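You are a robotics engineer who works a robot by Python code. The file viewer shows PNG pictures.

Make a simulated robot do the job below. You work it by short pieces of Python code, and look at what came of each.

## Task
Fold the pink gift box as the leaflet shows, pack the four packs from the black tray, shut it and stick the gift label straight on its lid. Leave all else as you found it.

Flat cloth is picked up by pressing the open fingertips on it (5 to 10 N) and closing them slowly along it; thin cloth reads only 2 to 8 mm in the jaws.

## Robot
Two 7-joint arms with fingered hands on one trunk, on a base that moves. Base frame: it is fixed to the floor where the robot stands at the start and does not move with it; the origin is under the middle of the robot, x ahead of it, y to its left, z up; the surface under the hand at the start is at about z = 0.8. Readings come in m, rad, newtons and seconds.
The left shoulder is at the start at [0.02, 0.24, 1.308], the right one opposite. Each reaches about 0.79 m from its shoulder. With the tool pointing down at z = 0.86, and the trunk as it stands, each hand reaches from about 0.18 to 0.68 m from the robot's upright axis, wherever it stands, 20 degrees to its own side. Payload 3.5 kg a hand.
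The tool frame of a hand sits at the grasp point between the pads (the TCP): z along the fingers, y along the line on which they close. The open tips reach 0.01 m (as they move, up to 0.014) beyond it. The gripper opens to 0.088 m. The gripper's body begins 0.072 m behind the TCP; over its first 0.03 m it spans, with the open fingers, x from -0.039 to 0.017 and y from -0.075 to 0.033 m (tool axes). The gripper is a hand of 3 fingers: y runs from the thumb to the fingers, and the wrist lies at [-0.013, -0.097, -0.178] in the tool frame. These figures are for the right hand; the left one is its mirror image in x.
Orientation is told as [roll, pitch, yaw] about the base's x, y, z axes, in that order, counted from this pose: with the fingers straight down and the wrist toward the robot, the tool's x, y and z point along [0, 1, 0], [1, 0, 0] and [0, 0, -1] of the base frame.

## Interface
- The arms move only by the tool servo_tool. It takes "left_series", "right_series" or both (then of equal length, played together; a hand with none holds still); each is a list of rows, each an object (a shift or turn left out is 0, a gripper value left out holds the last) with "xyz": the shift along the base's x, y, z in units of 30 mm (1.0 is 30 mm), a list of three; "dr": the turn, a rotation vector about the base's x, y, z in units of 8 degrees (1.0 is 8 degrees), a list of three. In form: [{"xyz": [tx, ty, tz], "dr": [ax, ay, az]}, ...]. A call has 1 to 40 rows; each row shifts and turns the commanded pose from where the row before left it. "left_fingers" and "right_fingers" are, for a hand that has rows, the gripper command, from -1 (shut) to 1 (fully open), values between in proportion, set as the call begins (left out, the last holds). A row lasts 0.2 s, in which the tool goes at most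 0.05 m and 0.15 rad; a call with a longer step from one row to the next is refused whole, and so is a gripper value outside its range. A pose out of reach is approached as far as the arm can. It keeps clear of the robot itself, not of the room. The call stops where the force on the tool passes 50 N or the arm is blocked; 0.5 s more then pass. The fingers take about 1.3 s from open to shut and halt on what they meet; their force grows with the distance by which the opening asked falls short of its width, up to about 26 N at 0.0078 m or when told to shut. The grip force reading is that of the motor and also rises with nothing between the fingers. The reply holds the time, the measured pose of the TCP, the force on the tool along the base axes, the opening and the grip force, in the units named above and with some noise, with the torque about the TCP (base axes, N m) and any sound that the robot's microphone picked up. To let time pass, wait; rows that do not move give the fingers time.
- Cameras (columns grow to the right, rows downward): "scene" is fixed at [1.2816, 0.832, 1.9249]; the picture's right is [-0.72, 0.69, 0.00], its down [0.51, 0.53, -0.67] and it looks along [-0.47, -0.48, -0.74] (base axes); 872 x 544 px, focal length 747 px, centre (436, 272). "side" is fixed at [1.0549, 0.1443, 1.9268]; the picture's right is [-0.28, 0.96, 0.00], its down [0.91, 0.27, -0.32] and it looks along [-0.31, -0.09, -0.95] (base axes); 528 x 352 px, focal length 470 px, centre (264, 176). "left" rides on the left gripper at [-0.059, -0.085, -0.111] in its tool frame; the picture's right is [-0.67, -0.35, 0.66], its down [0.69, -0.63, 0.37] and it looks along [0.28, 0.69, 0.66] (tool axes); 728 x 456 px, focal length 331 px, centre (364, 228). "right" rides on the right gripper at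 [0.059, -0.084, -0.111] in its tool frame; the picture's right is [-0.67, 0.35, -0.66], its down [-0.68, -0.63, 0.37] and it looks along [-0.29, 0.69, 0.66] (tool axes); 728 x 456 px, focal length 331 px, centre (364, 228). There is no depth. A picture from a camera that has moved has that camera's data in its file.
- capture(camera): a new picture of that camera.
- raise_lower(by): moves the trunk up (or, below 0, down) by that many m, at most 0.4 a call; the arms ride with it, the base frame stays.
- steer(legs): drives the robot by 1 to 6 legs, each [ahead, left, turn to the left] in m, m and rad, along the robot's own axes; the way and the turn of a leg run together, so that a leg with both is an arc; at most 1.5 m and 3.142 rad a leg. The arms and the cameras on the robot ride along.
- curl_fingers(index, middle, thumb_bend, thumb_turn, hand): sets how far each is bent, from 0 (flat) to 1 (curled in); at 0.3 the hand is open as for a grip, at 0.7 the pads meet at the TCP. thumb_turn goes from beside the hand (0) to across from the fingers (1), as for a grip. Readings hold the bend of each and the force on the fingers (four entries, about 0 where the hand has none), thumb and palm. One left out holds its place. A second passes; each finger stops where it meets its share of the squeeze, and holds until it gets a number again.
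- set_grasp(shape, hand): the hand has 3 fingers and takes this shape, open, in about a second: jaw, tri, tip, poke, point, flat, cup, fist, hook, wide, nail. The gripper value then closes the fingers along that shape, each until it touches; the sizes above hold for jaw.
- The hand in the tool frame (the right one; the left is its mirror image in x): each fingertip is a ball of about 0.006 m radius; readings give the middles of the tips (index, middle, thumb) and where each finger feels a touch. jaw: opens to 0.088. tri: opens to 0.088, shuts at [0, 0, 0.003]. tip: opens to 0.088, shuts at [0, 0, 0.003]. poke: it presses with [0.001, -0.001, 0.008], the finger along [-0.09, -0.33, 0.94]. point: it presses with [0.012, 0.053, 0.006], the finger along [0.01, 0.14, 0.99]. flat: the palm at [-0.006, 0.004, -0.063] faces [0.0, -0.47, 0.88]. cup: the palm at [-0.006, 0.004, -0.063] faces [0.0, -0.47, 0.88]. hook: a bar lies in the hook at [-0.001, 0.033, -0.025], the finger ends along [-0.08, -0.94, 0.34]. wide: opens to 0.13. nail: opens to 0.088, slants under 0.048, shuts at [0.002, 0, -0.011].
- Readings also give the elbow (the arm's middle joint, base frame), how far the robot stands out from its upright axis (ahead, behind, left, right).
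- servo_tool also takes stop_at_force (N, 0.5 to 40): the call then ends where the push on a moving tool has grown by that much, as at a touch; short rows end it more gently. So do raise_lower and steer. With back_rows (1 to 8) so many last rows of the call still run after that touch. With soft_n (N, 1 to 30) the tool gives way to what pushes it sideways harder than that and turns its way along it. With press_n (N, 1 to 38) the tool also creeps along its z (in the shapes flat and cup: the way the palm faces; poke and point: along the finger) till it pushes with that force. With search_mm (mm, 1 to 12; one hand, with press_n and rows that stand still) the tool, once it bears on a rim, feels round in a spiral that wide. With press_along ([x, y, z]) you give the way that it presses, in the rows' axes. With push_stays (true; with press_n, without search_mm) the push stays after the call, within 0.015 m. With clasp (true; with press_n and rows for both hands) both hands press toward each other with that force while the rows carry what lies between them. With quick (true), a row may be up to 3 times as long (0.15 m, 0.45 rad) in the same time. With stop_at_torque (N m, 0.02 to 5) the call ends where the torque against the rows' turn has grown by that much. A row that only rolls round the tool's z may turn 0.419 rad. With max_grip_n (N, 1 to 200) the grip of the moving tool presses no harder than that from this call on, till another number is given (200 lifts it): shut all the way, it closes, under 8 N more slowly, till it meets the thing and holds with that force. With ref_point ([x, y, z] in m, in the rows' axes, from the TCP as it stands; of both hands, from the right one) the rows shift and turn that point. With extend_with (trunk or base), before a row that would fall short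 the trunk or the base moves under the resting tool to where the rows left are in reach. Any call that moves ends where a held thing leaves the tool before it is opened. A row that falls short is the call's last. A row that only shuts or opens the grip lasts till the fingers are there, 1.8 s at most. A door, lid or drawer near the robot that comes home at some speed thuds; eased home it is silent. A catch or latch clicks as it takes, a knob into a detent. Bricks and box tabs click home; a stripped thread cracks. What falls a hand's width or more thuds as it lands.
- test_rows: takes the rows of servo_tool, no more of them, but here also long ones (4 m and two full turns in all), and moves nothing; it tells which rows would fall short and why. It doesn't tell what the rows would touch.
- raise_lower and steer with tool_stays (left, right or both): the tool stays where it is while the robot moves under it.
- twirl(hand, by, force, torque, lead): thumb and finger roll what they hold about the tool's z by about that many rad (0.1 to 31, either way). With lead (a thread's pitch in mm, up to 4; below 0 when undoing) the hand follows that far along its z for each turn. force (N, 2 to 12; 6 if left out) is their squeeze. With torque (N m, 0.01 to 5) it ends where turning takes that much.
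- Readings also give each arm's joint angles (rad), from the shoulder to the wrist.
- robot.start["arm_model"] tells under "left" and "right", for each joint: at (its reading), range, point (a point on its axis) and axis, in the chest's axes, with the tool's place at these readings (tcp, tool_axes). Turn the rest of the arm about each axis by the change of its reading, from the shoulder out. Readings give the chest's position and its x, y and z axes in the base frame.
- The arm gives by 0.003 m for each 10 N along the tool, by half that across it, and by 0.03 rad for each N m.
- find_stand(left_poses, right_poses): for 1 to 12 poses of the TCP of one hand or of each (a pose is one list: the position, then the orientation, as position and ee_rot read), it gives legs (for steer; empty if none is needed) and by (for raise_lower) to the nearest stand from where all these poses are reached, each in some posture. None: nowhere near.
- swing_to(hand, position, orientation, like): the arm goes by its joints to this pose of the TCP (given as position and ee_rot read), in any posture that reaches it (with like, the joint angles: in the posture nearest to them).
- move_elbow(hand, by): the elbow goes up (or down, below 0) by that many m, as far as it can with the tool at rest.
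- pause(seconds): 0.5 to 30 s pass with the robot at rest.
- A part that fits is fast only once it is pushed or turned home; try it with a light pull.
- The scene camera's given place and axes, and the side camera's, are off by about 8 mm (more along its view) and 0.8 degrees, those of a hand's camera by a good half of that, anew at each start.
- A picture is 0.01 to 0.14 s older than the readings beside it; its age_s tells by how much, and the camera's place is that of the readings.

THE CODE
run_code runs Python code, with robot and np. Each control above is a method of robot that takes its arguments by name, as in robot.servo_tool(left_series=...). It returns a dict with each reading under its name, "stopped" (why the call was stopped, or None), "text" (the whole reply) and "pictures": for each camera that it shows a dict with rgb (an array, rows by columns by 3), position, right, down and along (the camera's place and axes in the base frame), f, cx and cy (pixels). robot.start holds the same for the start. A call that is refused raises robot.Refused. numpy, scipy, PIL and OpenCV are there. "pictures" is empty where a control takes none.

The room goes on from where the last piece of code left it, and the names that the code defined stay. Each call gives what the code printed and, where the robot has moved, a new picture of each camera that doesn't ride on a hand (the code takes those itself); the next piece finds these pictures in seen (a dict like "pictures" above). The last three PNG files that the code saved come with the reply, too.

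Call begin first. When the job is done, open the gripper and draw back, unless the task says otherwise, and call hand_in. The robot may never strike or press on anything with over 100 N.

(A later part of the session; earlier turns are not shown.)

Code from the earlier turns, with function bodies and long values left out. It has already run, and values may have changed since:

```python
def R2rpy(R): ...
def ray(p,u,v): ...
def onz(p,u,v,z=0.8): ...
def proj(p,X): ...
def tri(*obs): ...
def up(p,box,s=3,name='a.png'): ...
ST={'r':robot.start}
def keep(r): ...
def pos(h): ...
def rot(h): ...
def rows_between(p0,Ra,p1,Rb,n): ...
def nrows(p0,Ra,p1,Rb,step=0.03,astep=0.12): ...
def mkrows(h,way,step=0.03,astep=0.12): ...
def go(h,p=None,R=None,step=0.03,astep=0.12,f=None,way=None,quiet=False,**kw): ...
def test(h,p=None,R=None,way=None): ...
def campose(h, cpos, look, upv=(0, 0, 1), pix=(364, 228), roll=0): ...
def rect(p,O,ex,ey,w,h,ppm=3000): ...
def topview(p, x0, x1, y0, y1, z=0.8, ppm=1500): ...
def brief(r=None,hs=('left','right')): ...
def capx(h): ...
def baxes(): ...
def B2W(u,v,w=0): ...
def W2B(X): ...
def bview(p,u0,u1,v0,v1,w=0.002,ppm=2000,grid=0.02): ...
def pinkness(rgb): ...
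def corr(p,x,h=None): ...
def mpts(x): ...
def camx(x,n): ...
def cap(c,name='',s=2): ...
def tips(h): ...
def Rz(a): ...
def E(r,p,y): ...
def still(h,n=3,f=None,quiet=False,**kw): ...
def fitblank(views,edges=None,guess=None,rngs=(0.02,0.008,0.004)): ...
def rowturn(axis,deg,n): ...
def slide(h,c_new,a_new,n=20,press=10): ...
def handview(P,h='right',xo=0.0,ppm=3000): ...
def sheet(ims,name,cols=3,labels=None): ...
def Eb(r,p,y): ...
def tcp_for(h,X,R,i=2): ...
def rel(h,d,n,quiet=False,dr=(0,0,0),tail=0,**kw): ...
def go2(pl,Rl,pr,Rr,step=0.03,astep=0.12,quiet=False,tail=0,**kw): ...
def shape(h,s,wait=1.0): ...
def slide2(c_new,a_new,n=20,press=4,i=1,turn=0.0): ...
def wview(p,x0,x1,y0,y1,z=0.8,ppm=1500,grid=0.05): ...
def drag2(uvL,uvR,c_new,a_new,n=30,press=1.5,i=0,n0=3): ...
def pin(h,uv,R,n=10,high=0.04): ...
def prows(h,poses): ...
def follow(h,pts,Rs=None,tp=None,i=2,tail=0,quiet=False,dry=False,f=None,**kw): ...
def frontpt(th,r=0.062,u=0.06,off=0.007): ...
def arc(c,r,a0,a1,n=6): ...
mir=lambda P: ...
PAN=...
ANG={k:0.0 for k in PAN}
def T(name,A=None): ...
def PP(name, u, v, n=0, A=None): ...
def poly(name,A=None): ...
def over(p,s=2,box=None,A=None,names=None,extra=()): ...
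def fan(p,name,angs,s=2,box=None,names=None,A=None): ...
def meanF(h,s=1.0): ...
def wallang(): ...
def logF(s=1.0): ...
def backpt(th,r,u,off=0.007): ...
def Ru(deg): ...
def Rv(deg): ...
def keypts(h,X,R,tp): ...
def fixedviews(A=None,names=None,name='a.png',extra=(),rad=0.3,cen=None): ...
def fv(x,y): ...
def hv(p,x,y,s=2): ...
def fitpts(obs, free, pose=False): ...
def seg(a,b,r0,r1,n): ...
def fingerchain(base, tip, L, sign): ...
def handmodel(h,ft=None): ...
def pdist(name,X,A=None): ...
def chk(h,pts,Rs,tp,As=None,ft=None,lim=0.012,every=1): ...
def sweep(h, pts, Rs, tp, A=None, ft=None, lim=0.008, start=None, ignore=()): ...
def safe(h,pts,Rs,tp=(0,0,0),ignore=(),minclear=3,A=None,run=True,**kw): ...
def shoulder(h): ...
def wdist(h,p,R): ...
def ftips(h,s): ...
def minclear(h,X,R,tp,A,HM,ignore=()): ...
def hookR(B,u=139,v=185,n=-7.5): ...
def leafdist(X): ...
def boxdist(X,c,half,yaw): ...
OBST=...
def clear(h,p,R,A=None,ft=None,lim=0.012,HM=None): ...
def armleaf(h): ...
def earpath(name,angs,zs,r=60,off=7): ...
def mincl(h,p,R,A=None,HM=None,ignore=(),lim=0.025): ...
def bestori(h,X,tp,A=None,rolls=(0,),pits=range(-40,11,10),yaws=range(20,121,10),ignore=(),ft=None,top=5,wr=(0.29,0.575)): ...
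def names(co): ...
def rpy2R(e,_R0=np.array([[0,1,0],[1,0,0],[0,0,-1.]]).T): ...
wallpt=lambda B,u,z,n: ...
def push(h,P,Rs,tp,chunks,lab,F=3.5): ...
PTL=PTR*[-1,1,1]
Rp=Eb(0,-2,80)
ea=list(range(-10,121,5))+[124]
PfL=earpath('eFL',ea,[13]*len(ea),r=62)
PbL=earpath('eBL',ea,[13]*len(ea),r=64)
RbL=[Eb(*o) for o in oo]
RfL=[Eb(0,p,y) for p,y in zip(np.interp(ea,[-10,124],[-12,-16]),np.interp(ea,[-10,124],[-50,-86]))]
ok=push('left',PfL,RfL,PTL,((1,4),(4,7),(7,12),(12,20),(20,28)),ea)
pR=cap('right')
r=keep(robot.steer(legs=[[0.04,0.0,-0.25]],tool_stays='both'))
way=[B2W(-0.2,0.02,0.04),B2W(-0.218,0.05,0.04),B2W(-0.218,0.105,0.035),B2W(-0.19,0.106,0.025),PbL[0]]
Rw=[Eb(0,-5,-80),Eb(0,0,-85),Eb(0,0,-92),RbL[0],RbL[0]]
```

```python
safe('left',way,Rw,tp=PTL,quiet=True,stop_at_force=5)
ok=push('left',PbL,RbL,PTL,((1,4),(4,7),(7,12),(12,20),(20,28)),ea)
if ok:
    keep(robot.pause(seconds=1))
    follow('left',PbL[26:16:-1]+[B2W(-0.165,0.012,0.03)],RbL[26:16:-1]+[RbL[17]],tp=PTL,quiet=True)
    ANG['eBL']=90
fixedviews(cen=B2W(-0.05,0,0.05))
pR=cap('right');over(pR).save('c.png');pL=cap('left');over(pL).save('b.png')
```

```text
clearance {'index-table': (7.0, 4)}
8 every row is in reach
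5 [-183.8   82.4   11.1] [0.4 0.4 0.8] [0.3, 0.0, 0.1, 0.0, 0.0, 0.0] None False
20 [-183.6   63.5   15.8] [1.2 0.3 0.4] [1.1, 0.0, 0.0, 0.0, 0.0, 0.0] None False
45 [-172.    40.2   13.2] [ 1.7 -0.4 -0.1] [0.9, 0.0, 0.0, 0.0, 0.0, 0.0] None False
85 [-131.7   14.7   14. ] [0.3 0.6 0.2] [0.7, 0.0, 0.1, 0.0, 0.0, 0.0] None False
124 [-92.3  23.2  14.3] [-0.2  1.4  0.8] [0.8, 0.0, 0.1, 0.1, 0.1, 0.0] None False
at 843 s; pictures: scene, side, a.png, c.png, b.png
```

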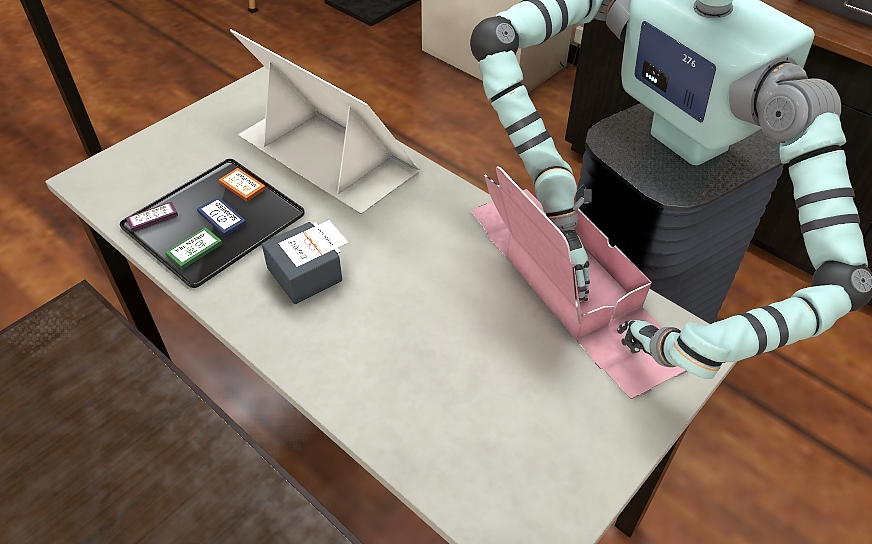

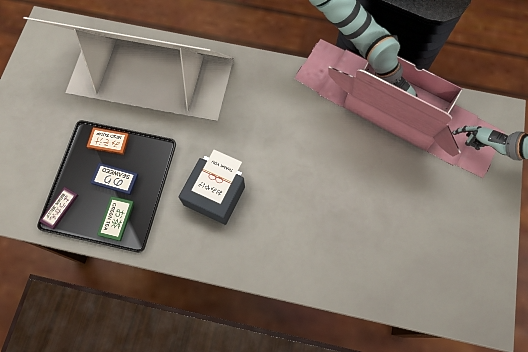

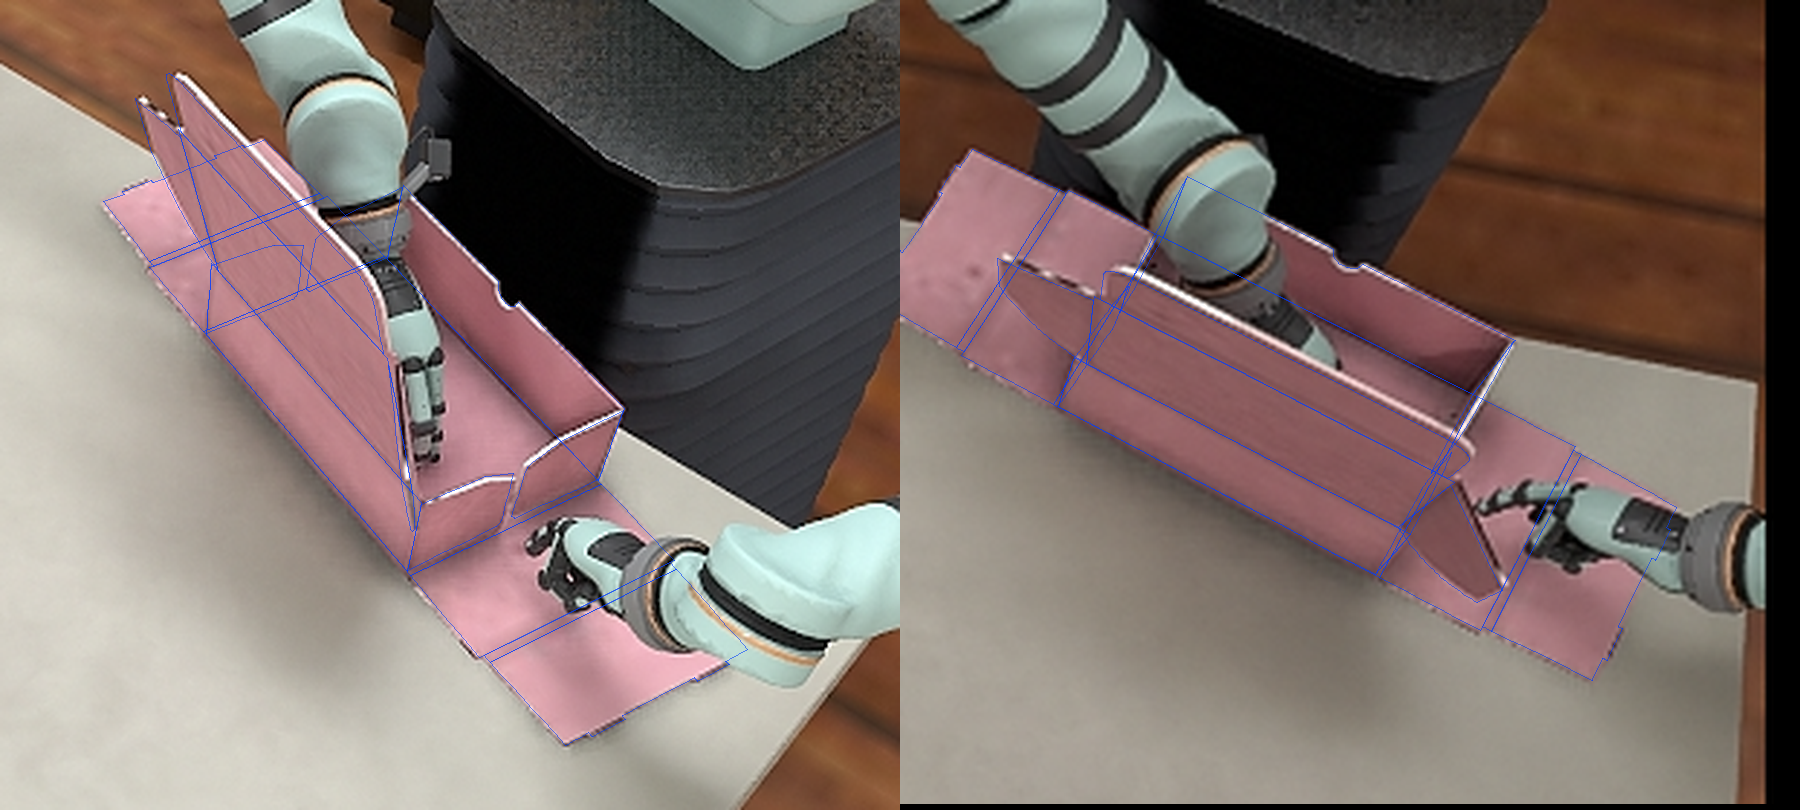

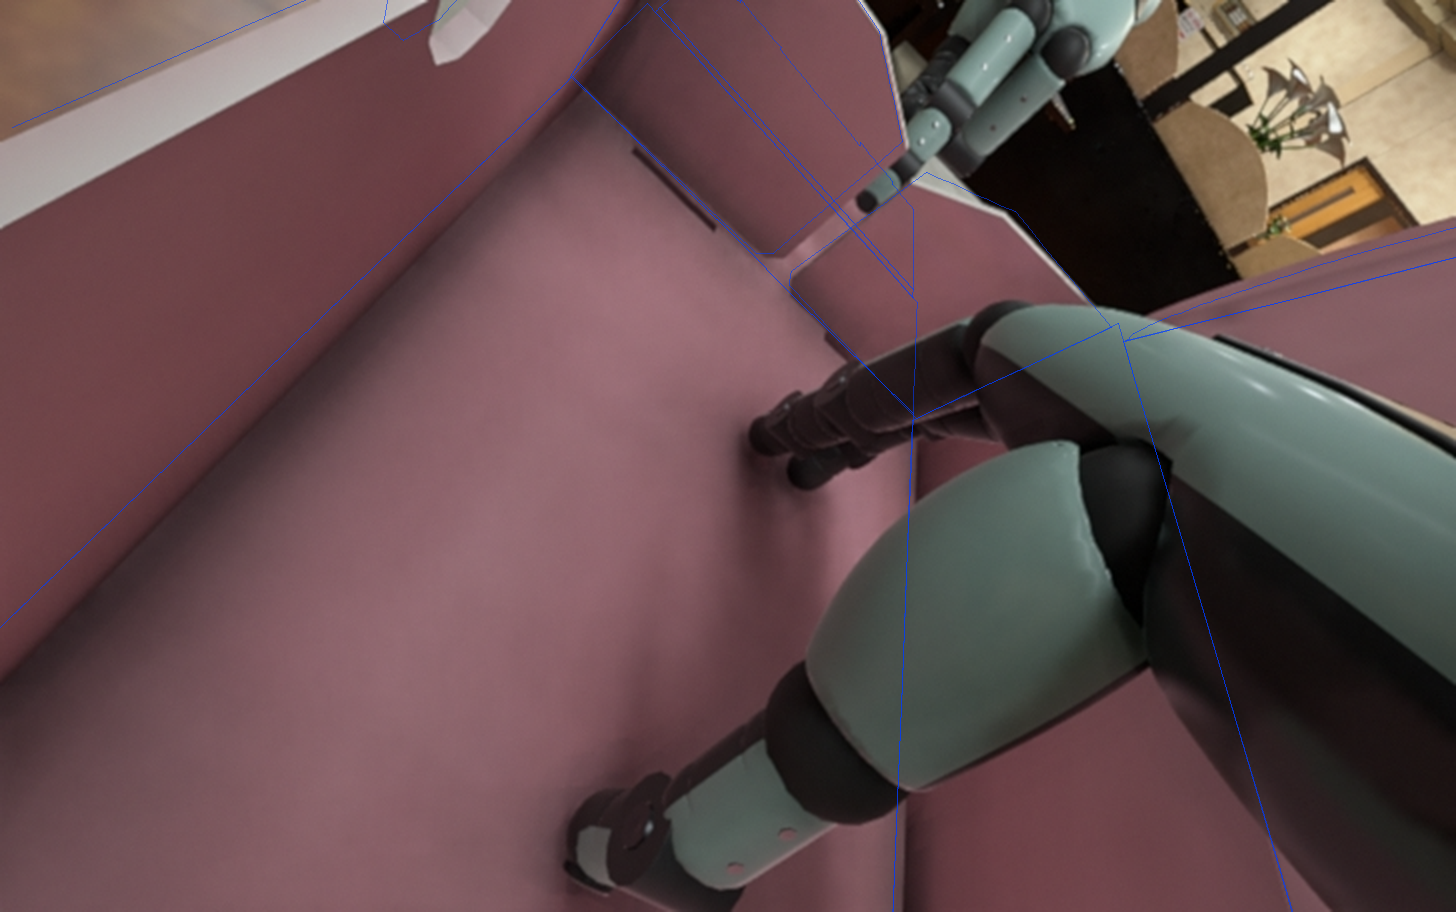

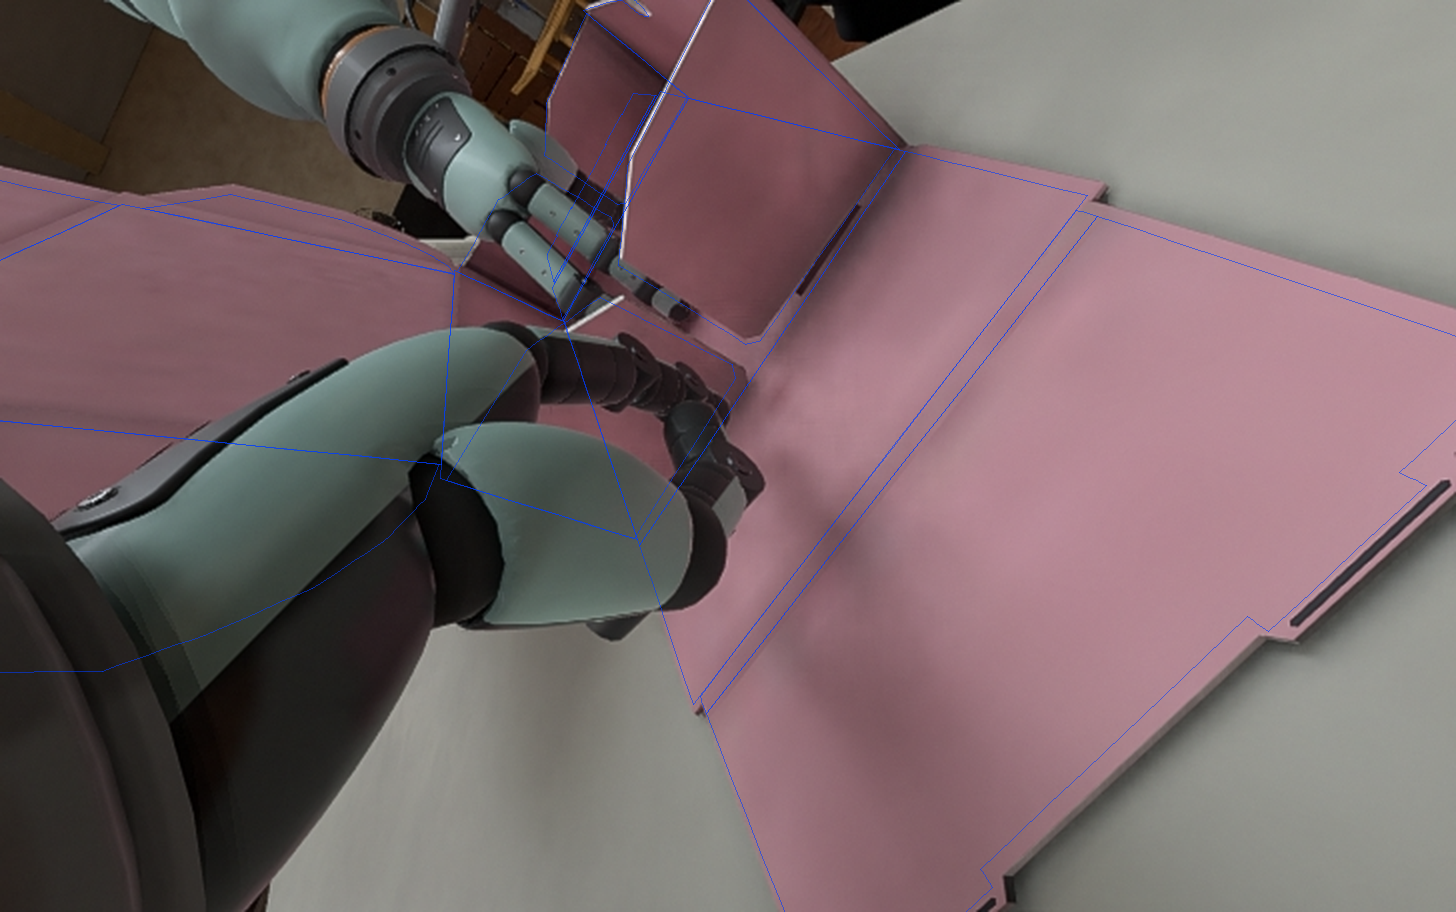

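```python
def tabledist(X):
    a=np.array([0.283,0.644]);d=np.array([0.053,-0.844]);d/=np.linalg.norm(d);n=np.array([d[1],-d[0]]) # toward robot
    f=(X[:,:2]-a)@n; l=(X[:,:2]-a)@(-d); z=X[:,2]-0.8
    q=np.stack([f,l,z],1);return np.linalg.norm(np.maximum(q,0),axis=1)+np.minimum(q.max(1),0)
def clear(h,p,R,A=None,ft=None,lim=0.012,HM=None):
    HM=HM or handmodel(h,ft);out=[]
    keys=list(HM);X=np.concatenate([HM[k][0] for k in keys])@R.T+p;r=np.concatenate([HM[k][1] for k in keys]);lab=np.concatenate([[k]*len(HM[k][1]) for k in keys])
    for name in list(PAN)+['table']+list(OBST):
        d=(tabledist(X) if name=='table' else OBST[name](X) if name in OBST else pdist(name,X,A))-r
        if d.min()>=lim: continue
        for k in keys:
            m=d[lab==k].min()
            if m<lim: out.append(f'{k}-{name}:{m*1000:.0f}')
    return out
print(tabledist(np.array([[0.25,0.2,0.79],[0.4,0.2,0.85],[0.4,0.2,0.79],[0.5,0.7,0.79]])))
ANG.update(eBL=91,eFL=90)
safe('left',[B2W(-0.175,-0.01,0.06),B2W(-0.175,-0.02,0.14)],[Eb(0,-10,-85),Eb(0,-5,-72)],tp=PTL,quiet=True)
keep(robot.set_grasp(shape='jaw',hand='left'))
rel('right',[0,0,0.02],2,quiet=True)
safe('right',[B2W(0.0,0.0,0.06),B2W(0.02,-0.005,0.115),B2W(0.22,-0.02,0.12)],[Rp,Rp,Eb(0,-20,85)],quiet=True)
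RpL=Eb(0,-2,-75)
safe('left',[B2W(-0.15,-0.015,0.125),B2W(-0.04,0.0,0.115),B2W(-0.035,0.01,0.04)],[Eb(0,-2,-72),RpL,RpL],quiet=True)
pin('left',(-0.035,0.01),RpL,18,high=0.03)
pR=cap('right');over(pR).save('c.png');pL=cap('left');over(pL).save('b.png')
```

```text
[ 0.0608  0.05   -0.01    0.0423]
4 every row is in reach
8 every row is in reach
7 every row is in reach
left p [0.4141 0.348  0.811 ] e [ -0.2  -1.7 -90.1] F [-1.3, 2.4, 20.5] w 0.0801 ff [0.1, 6.6, 0.0, 0.1, 14.0, 0.1]
  >> left_mean force: [-0.35, 1.03, 15.76]
  >> left_still pressing with: 18
  >> left_touch: [-, [0.0089, 0.0526, 0.0093], [-0.003, -0.0535, 0.0062]]
  >> right_mean force: [0.08, -0.04, 0.14]
  >> stops so far: 1, the hardest at 52 N
t 859.6 stopped None
at 861 s; pictures: scene, side, c.png, b.png
```

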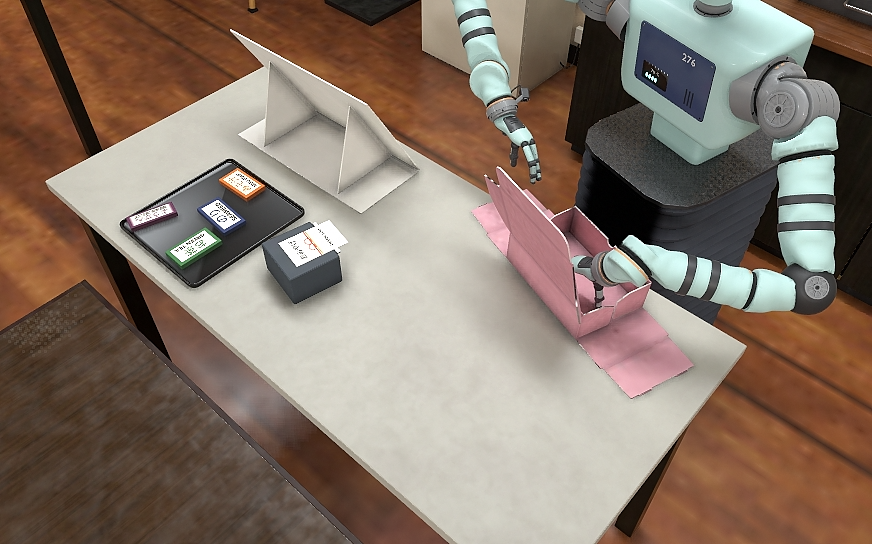

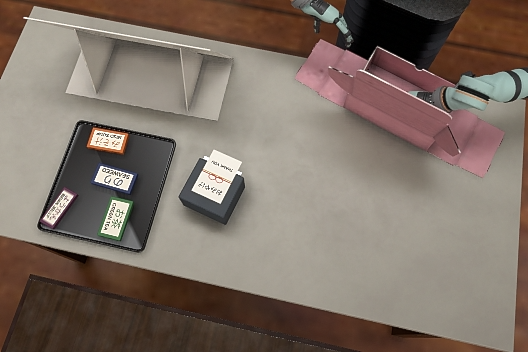

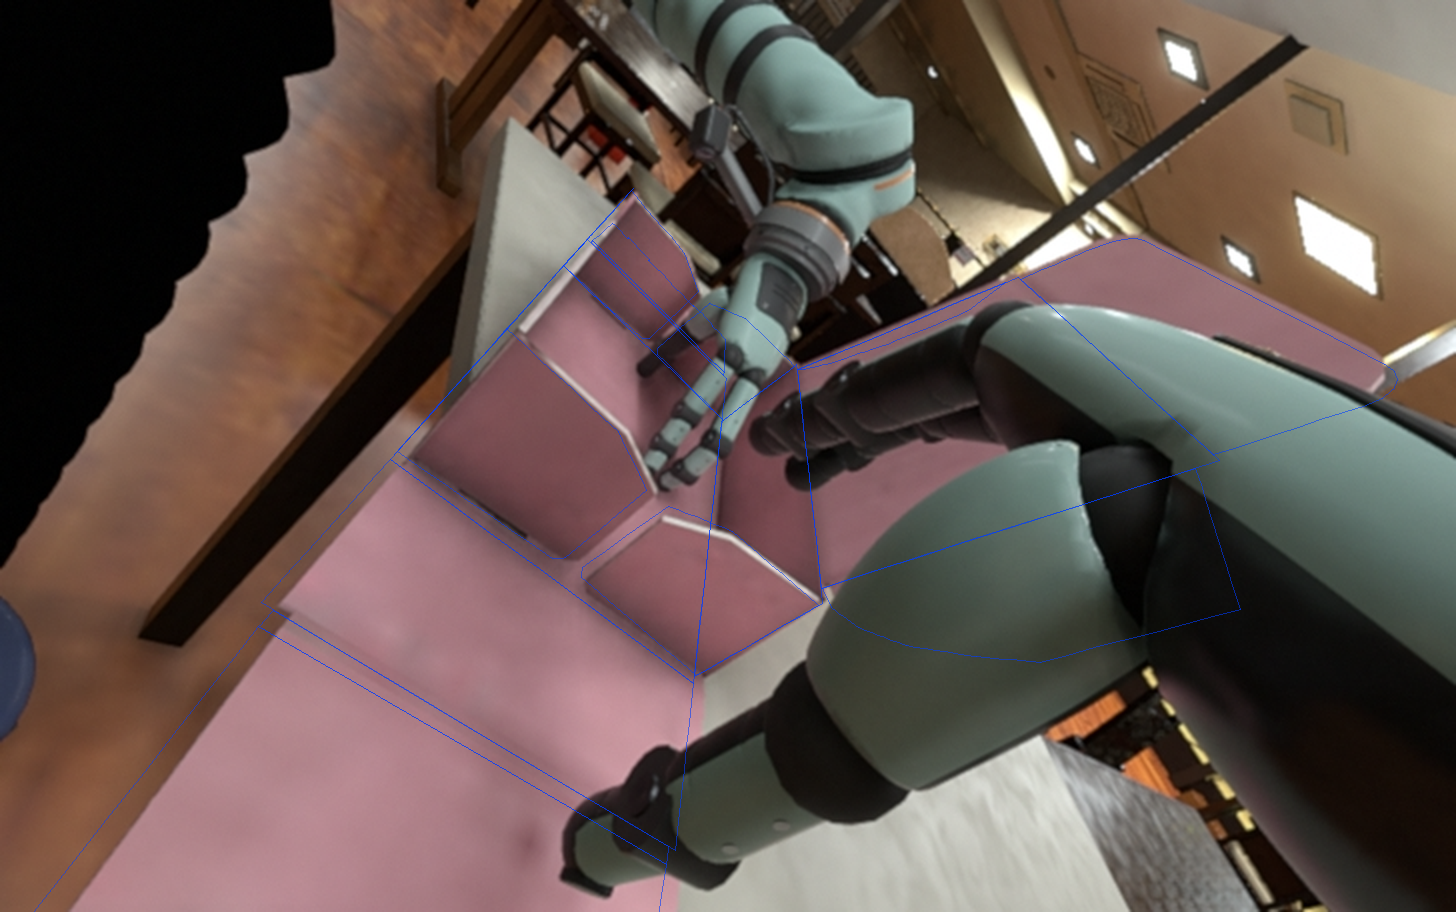

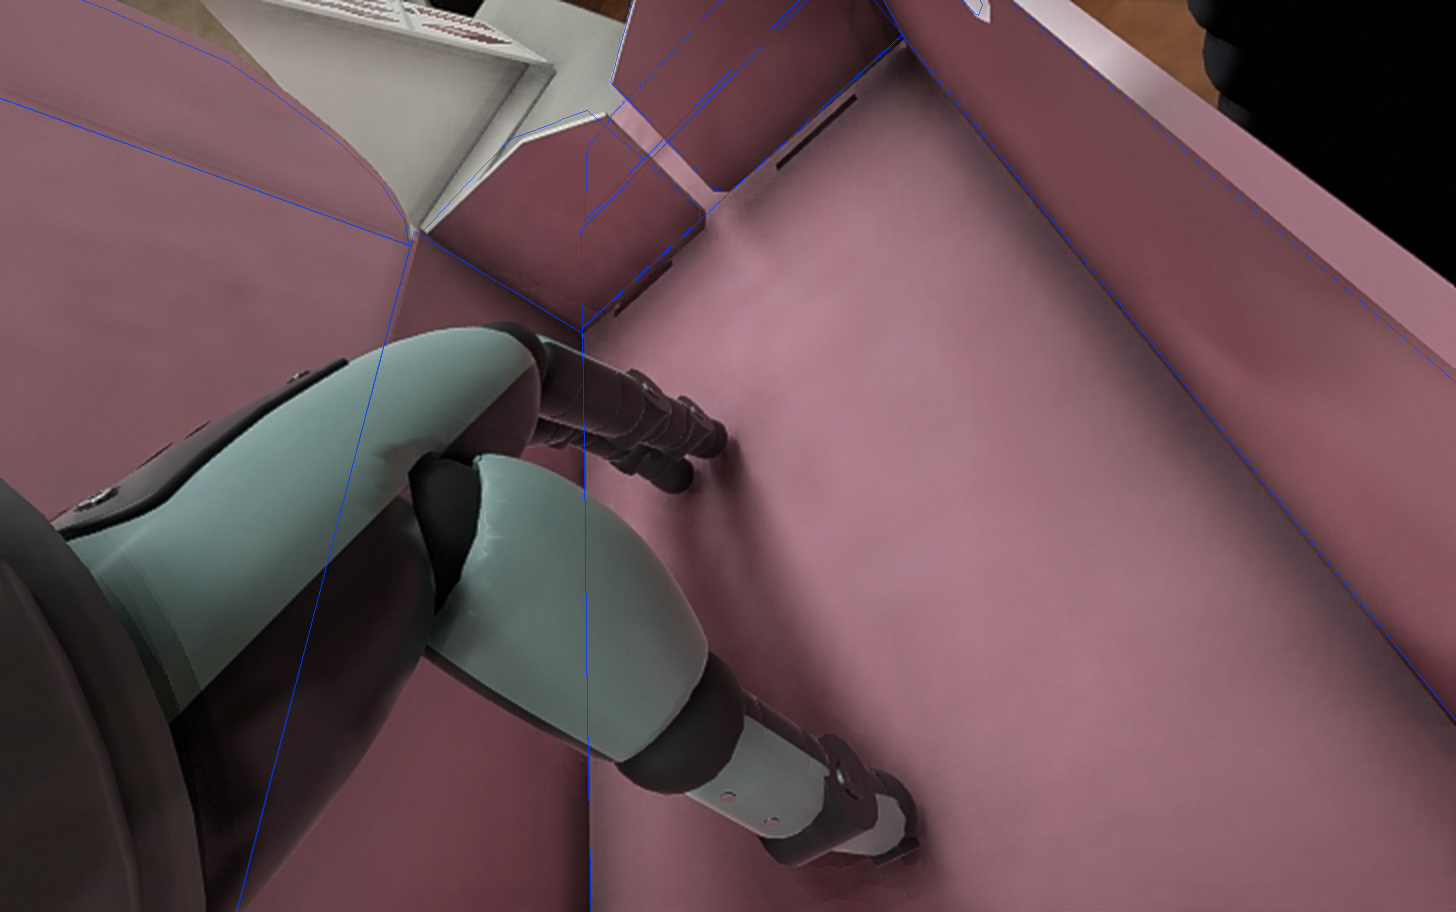

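```python
FM=np.array([-0.002,0.0495,0.0025])
ss=list(range(0,91,6))
PA=[PP('IR',255,np.interp(s,[0,20,75],[-50,-48,-5]),-8,{'SR':s}) for s in ss]
RA=[Eb(0,np.interp(s,[0,30,60,90],[-72,-65,-55,-40]),86) for s in ss]
way=[B2W(0.27,-0.04,0.09),B2W(0.31,-0.052,0.03),B2W(0.305,-0.052,-0.03),B2W(0.258,-0.05,-0.033)]
Rw=[Eb(0,-45,86),RA[0],RA[0],RA[0]]
print(sweep('right',way,Rw,FM,lim=0.03))
print(chk('right',PA,RA,FM,As=[{'SR':s} for s in ss],lim=0.015))
follow('right',way+PA,Rw+RA,tp=FM,dry=True)
print([round(wdist('right',X-R@FM,R),3) for X,R in zip(way+PA,Rw+RA)])
print([np.round(X-R@FM+R@[-0.013,-0.097,-0.178],3) for X,R in zip(way+PA[::3],Rw+RA[::3])])
```

```text
{'index-IR': (23.0, 2), 'middle-IR': (22.0, 2), 'middle-table': (28.0, 3)}
0 ['index-IR:-2', 'middle-IR:-1']
1 ['index-IR:-1', 'middle-IR:0']
2 ['index-IR:1', 'middle-IR:1']
3 ['index-IR:2', 'middle-IR:1']
4 ['index-IR:3', 'middle-IR:1']
5 ['index-IR:3', 'middle-IR:1']
6 ['index-IR:3', 'middle-IR:1']
7 ['index-IR:3', 'middle-IR:1']
8 ['index-IR:3', 'middle-IR:1']
9 ['index-IR:3', 'middle-IR:1']
10 ['index-IR:3', 'middle-IR:1']
11 ['index-IR:3', 'middle-IR:1']
12 ['index-IR:2', 'middle-IR:1']
13 ['index-IR:2', 'middle-IR:1']
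14 ['index-IR:2', 'middle-IR:1']
15 ['index-IR:2', 'middle-IR:1']
None
28 every row is in reach
[np.float64(0.387), np.float64(0.516), np.float64(0.565), np.float64(0.557), np.float64(0.534), np.float64(0.519), np.float64(0.503), np.float64(0.487), np.float64(0.473), np.float64(0.46), np.float64(0.446), np.float64(0.432), np.float64(0.42), np.float64(0.409), np.float64(0.398), np.float64(0.387), np.float64(0.378), np.float64(0.368), np.float64(0.358), np.float64(0.351)]
[array([ 0.218, -0.154,  0.914]), array([ 0.201, -0.176,  0.746]), array([ 0.202, -0.172,  0.686]), array([ 0.217, -0.127,  0.683]), array([ 0.217, -0.124,  0.709]), array([ 0.218, -0.126,  0.766]), array([ 0.233, -0.118,  0.823]), array([ 0.253, -0.099,  0.877]), array([ 0.275, -0.07 ,  0.93 ]), array([ 0.289, -0.028,  0.976])]
at 863 s; pictures: scene, side
```

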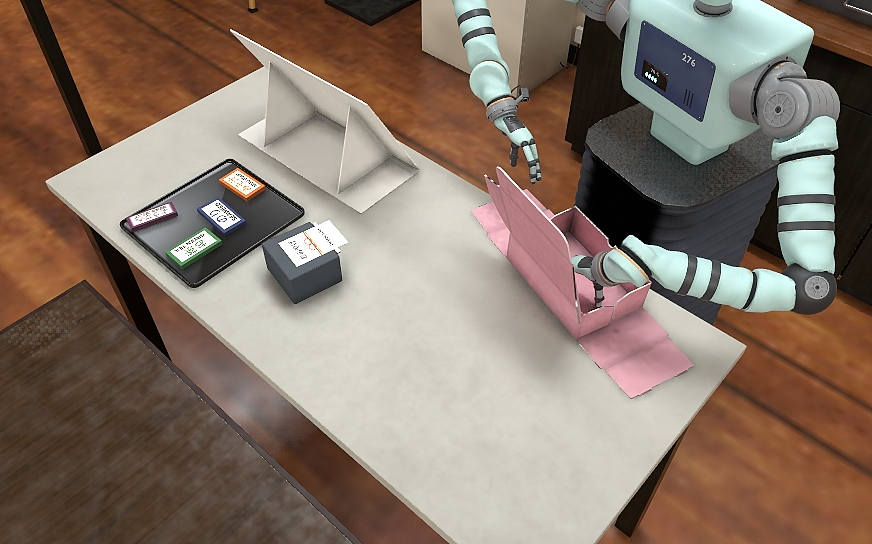

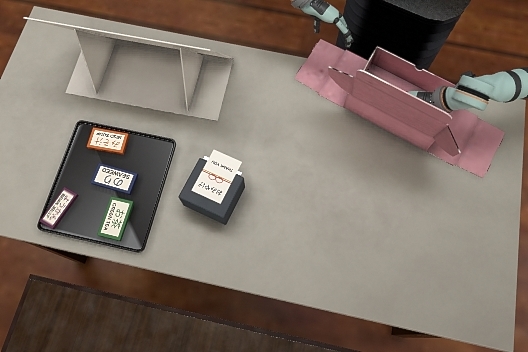

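```python
way[2]=B2W(0.305,-0.052,-0.02);way[3]=B2W(0.258,-0.05,-0.02)
safe('right',way[:2],Rw[:2],tp=FM,quiet=True)
safe('right',way[2:],Rw[2:],tp=FM,stop_at_force=5)
ok=push('right',PA,RA,FM,((0,2),(2,4),(4,6),(6,9)),ss,F=6)
ANG['SR']=48
fixedviews(cen=B2W(0.1,0,0.05))
pL=cap('left');over(pL).save('b.png')
```

```text
8 every row is in reach
4 every row is in reach
right p [0.2718 0.0687 0.733 ] e [  0.6 -72.   70. ] F [0.4, -0.7, 0.0] w 0.0806 ff [0.0, 0.0, 0.0, 0.0, 0.0, 0.0]
  >> left_still pressing with: 18
  >> left_touch: [-, [0.0089, 0.0521, 0.0082], [-0.0023, -0.0548, 0.0055]]
  >> stops so far: 1, the hardest at 52 N
t 872.5 stopped None
   tips [[254.5, -55.2, -22.9], [254.3, -41.8, -20.2], [286.3, -53.2, -115.3]]
6 [257.7 -51.8   6.8] [ 0.   0.1 -0.4] [0.0, 0.5, 0.0, 0.1, 0.1, 0.0] None False
18 [249.4 -47.9  33. ] [-0.5 -0.2 -0.9] [0.0, 0.6, 0.0, 0.0, 0.0, 0.1] None False
30 [242.1 -40.4  60.2] [ 0.2 -0.3 -0.4] [0.0, 1.0, 0.0, 0.0, 0.1, 0.0] None False
48 [218.2 -26.8  92.3] [-0.5  0.  -0.4] [0.2, 0.9, 0.0, 0.1, 0.0, 0.1] None False
at 881 s; pictures: scene, side, a.png, b.png
```

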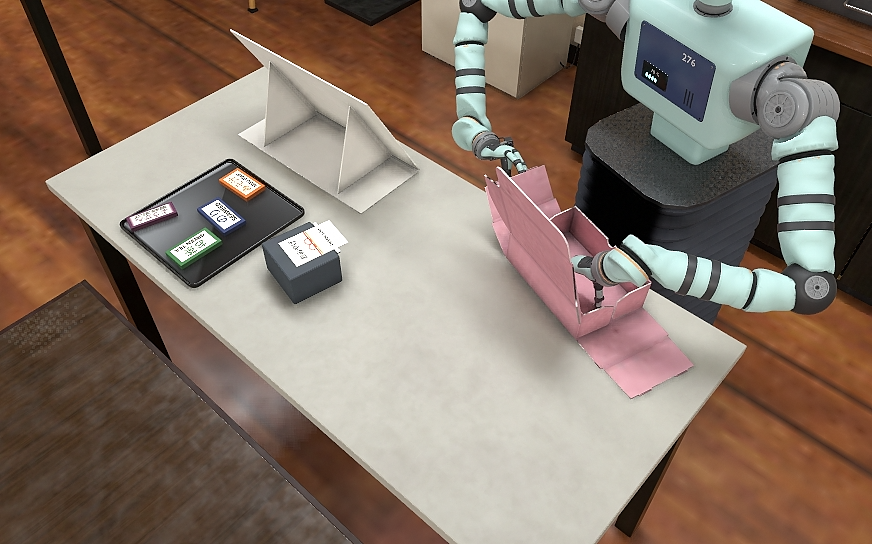

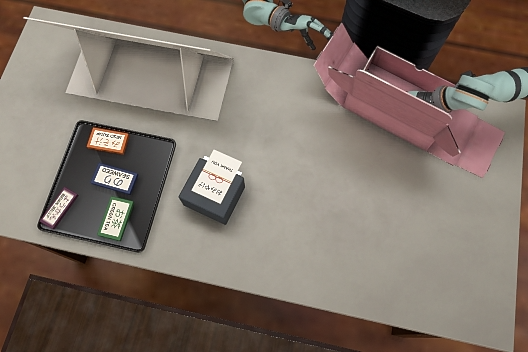

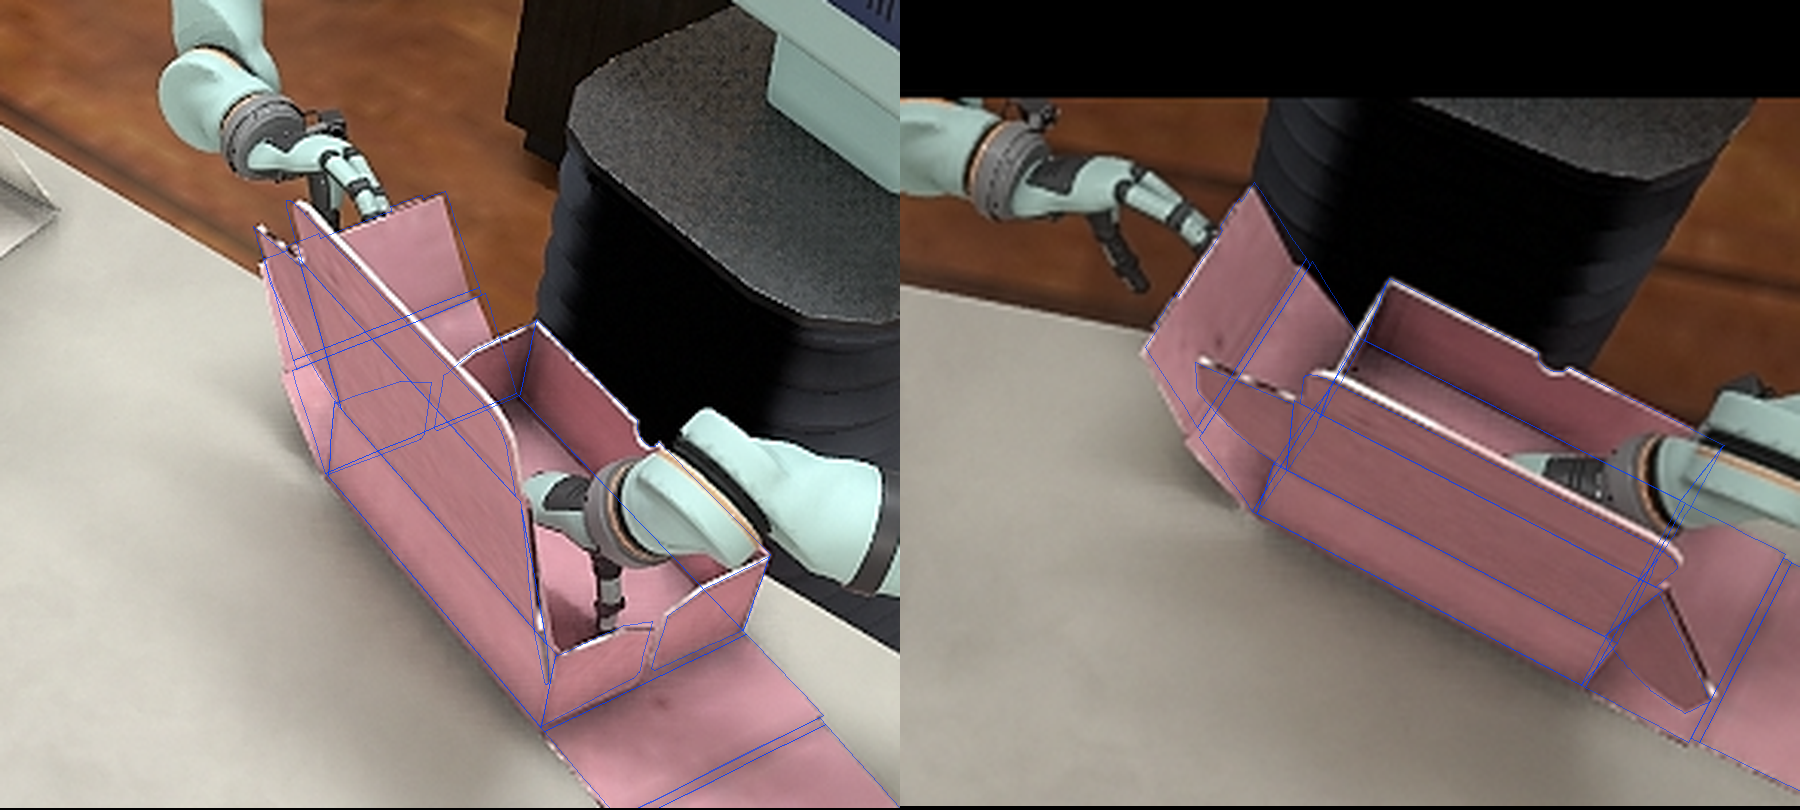

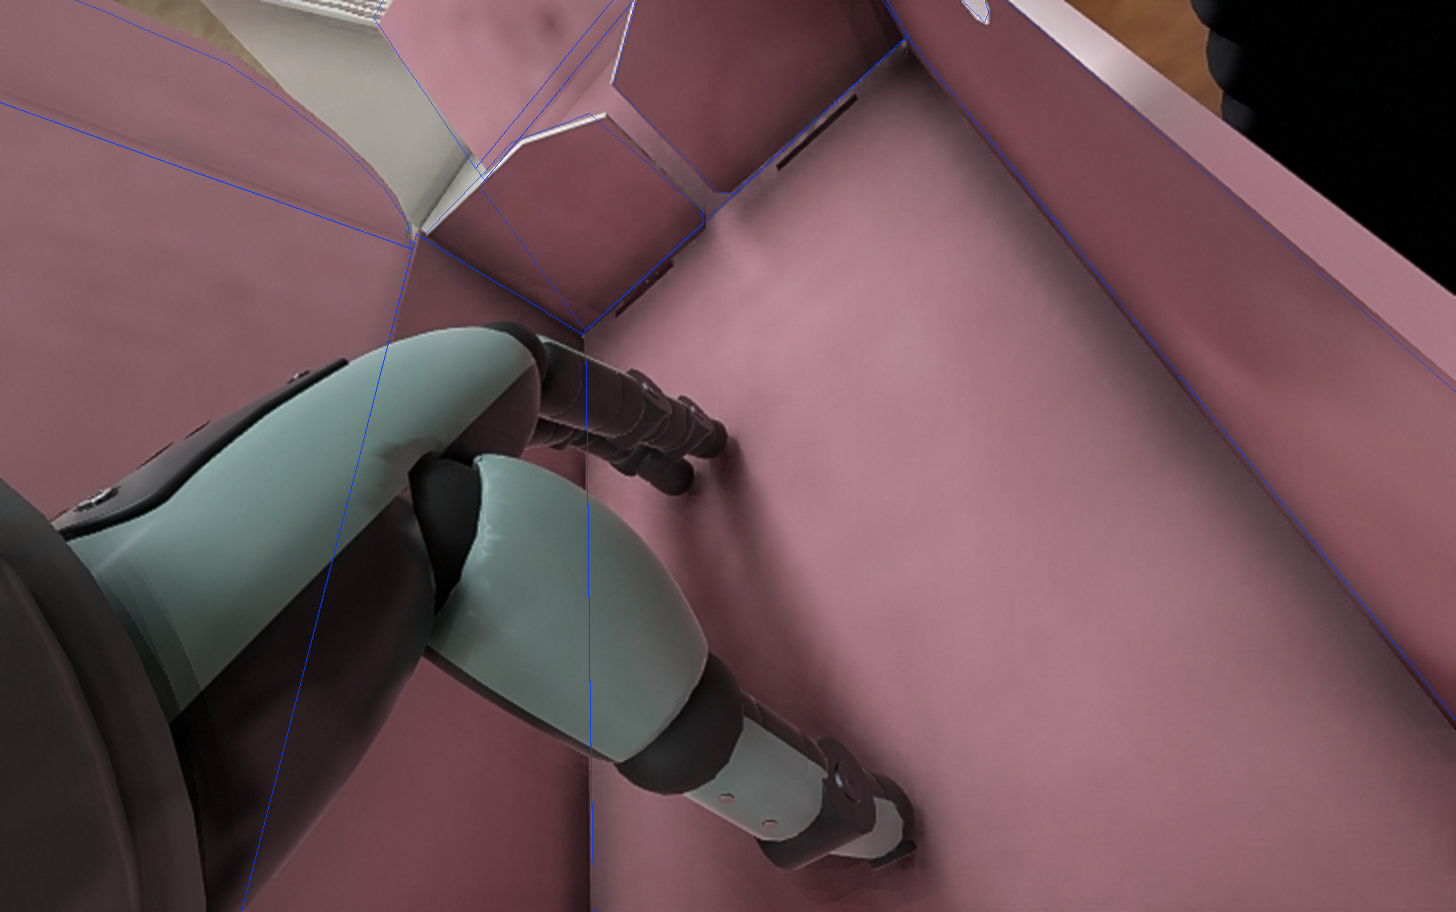

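```python
ok=push('right',PA,RA,FM,((9,12),(12,16)),ss,F=6)
ts=list(range(8,105,8))
AB=[{'SR':91,'spR':t/2,'IR':t/2} for t in ts]
PB=[PP('IR',257,-2,-8,A) for A in AB]
RB=[Eb(0,np.interp(t,[0,50,104],[-40,-20,0]),88) for t in ts]
chk('right',PB,RB,FM,As=AB,lim=0.012,every=3)
print(follow('right',PB,RB,tp=FM,dry=True))
if ok: ok=push('right',PB,RB,FM,((0,2),(2,4),(4,7)),ts,F=7)
ANG.update(AB[6])
fixedviews(cen=B2W(0.1,0,0.05))
pL=cap('left');over(pL).save('b.png');pR=cap('right');over(pR).save('c.png')
```

```text
66 [183.6 -11.4 118.6] [ 0.5 -1.3 -0.3] [1.0, 0.1, 0.1, 0.0, 0.0, 0.1] None False
90 [132.   -5.5 130.2] [ 0.4 -0.4  0.5] [1.0, 0.0, 0.1, 0.0, 0.0, 0.1] None False
0 ['index-IR:1', 'middle-IR:0']
3 ['index-IR:1', 'middle-IR:0']
6 ['index-IR:1', 'middle-IR:0']
9 ['index-IR:1', 'middle-IR:0']
12 ['index-IR:1', 'middle-IR:1']
13 every row is in reach
True
16 [116.1  -0.7 133.3] [ 0.  -0.8  0.6] [0.1, 0.7, 0.1, 0.0, 0.0, 0.0] None False
32 [ 98.1  -3.  131.2] [-0.4 -2.1  0.7] [0.1, 1.7, 0.0, 0.1, 0.0, 0.0] None False
56 [ 81.3  -2.1 116.1] [-0.4 -0.1  1.9] [0.0, 2.0, 0.0, 0.0, 0.0, 0.0] None False
at 894 s; pictures: scene, side, a.png, b.png, c.png
```

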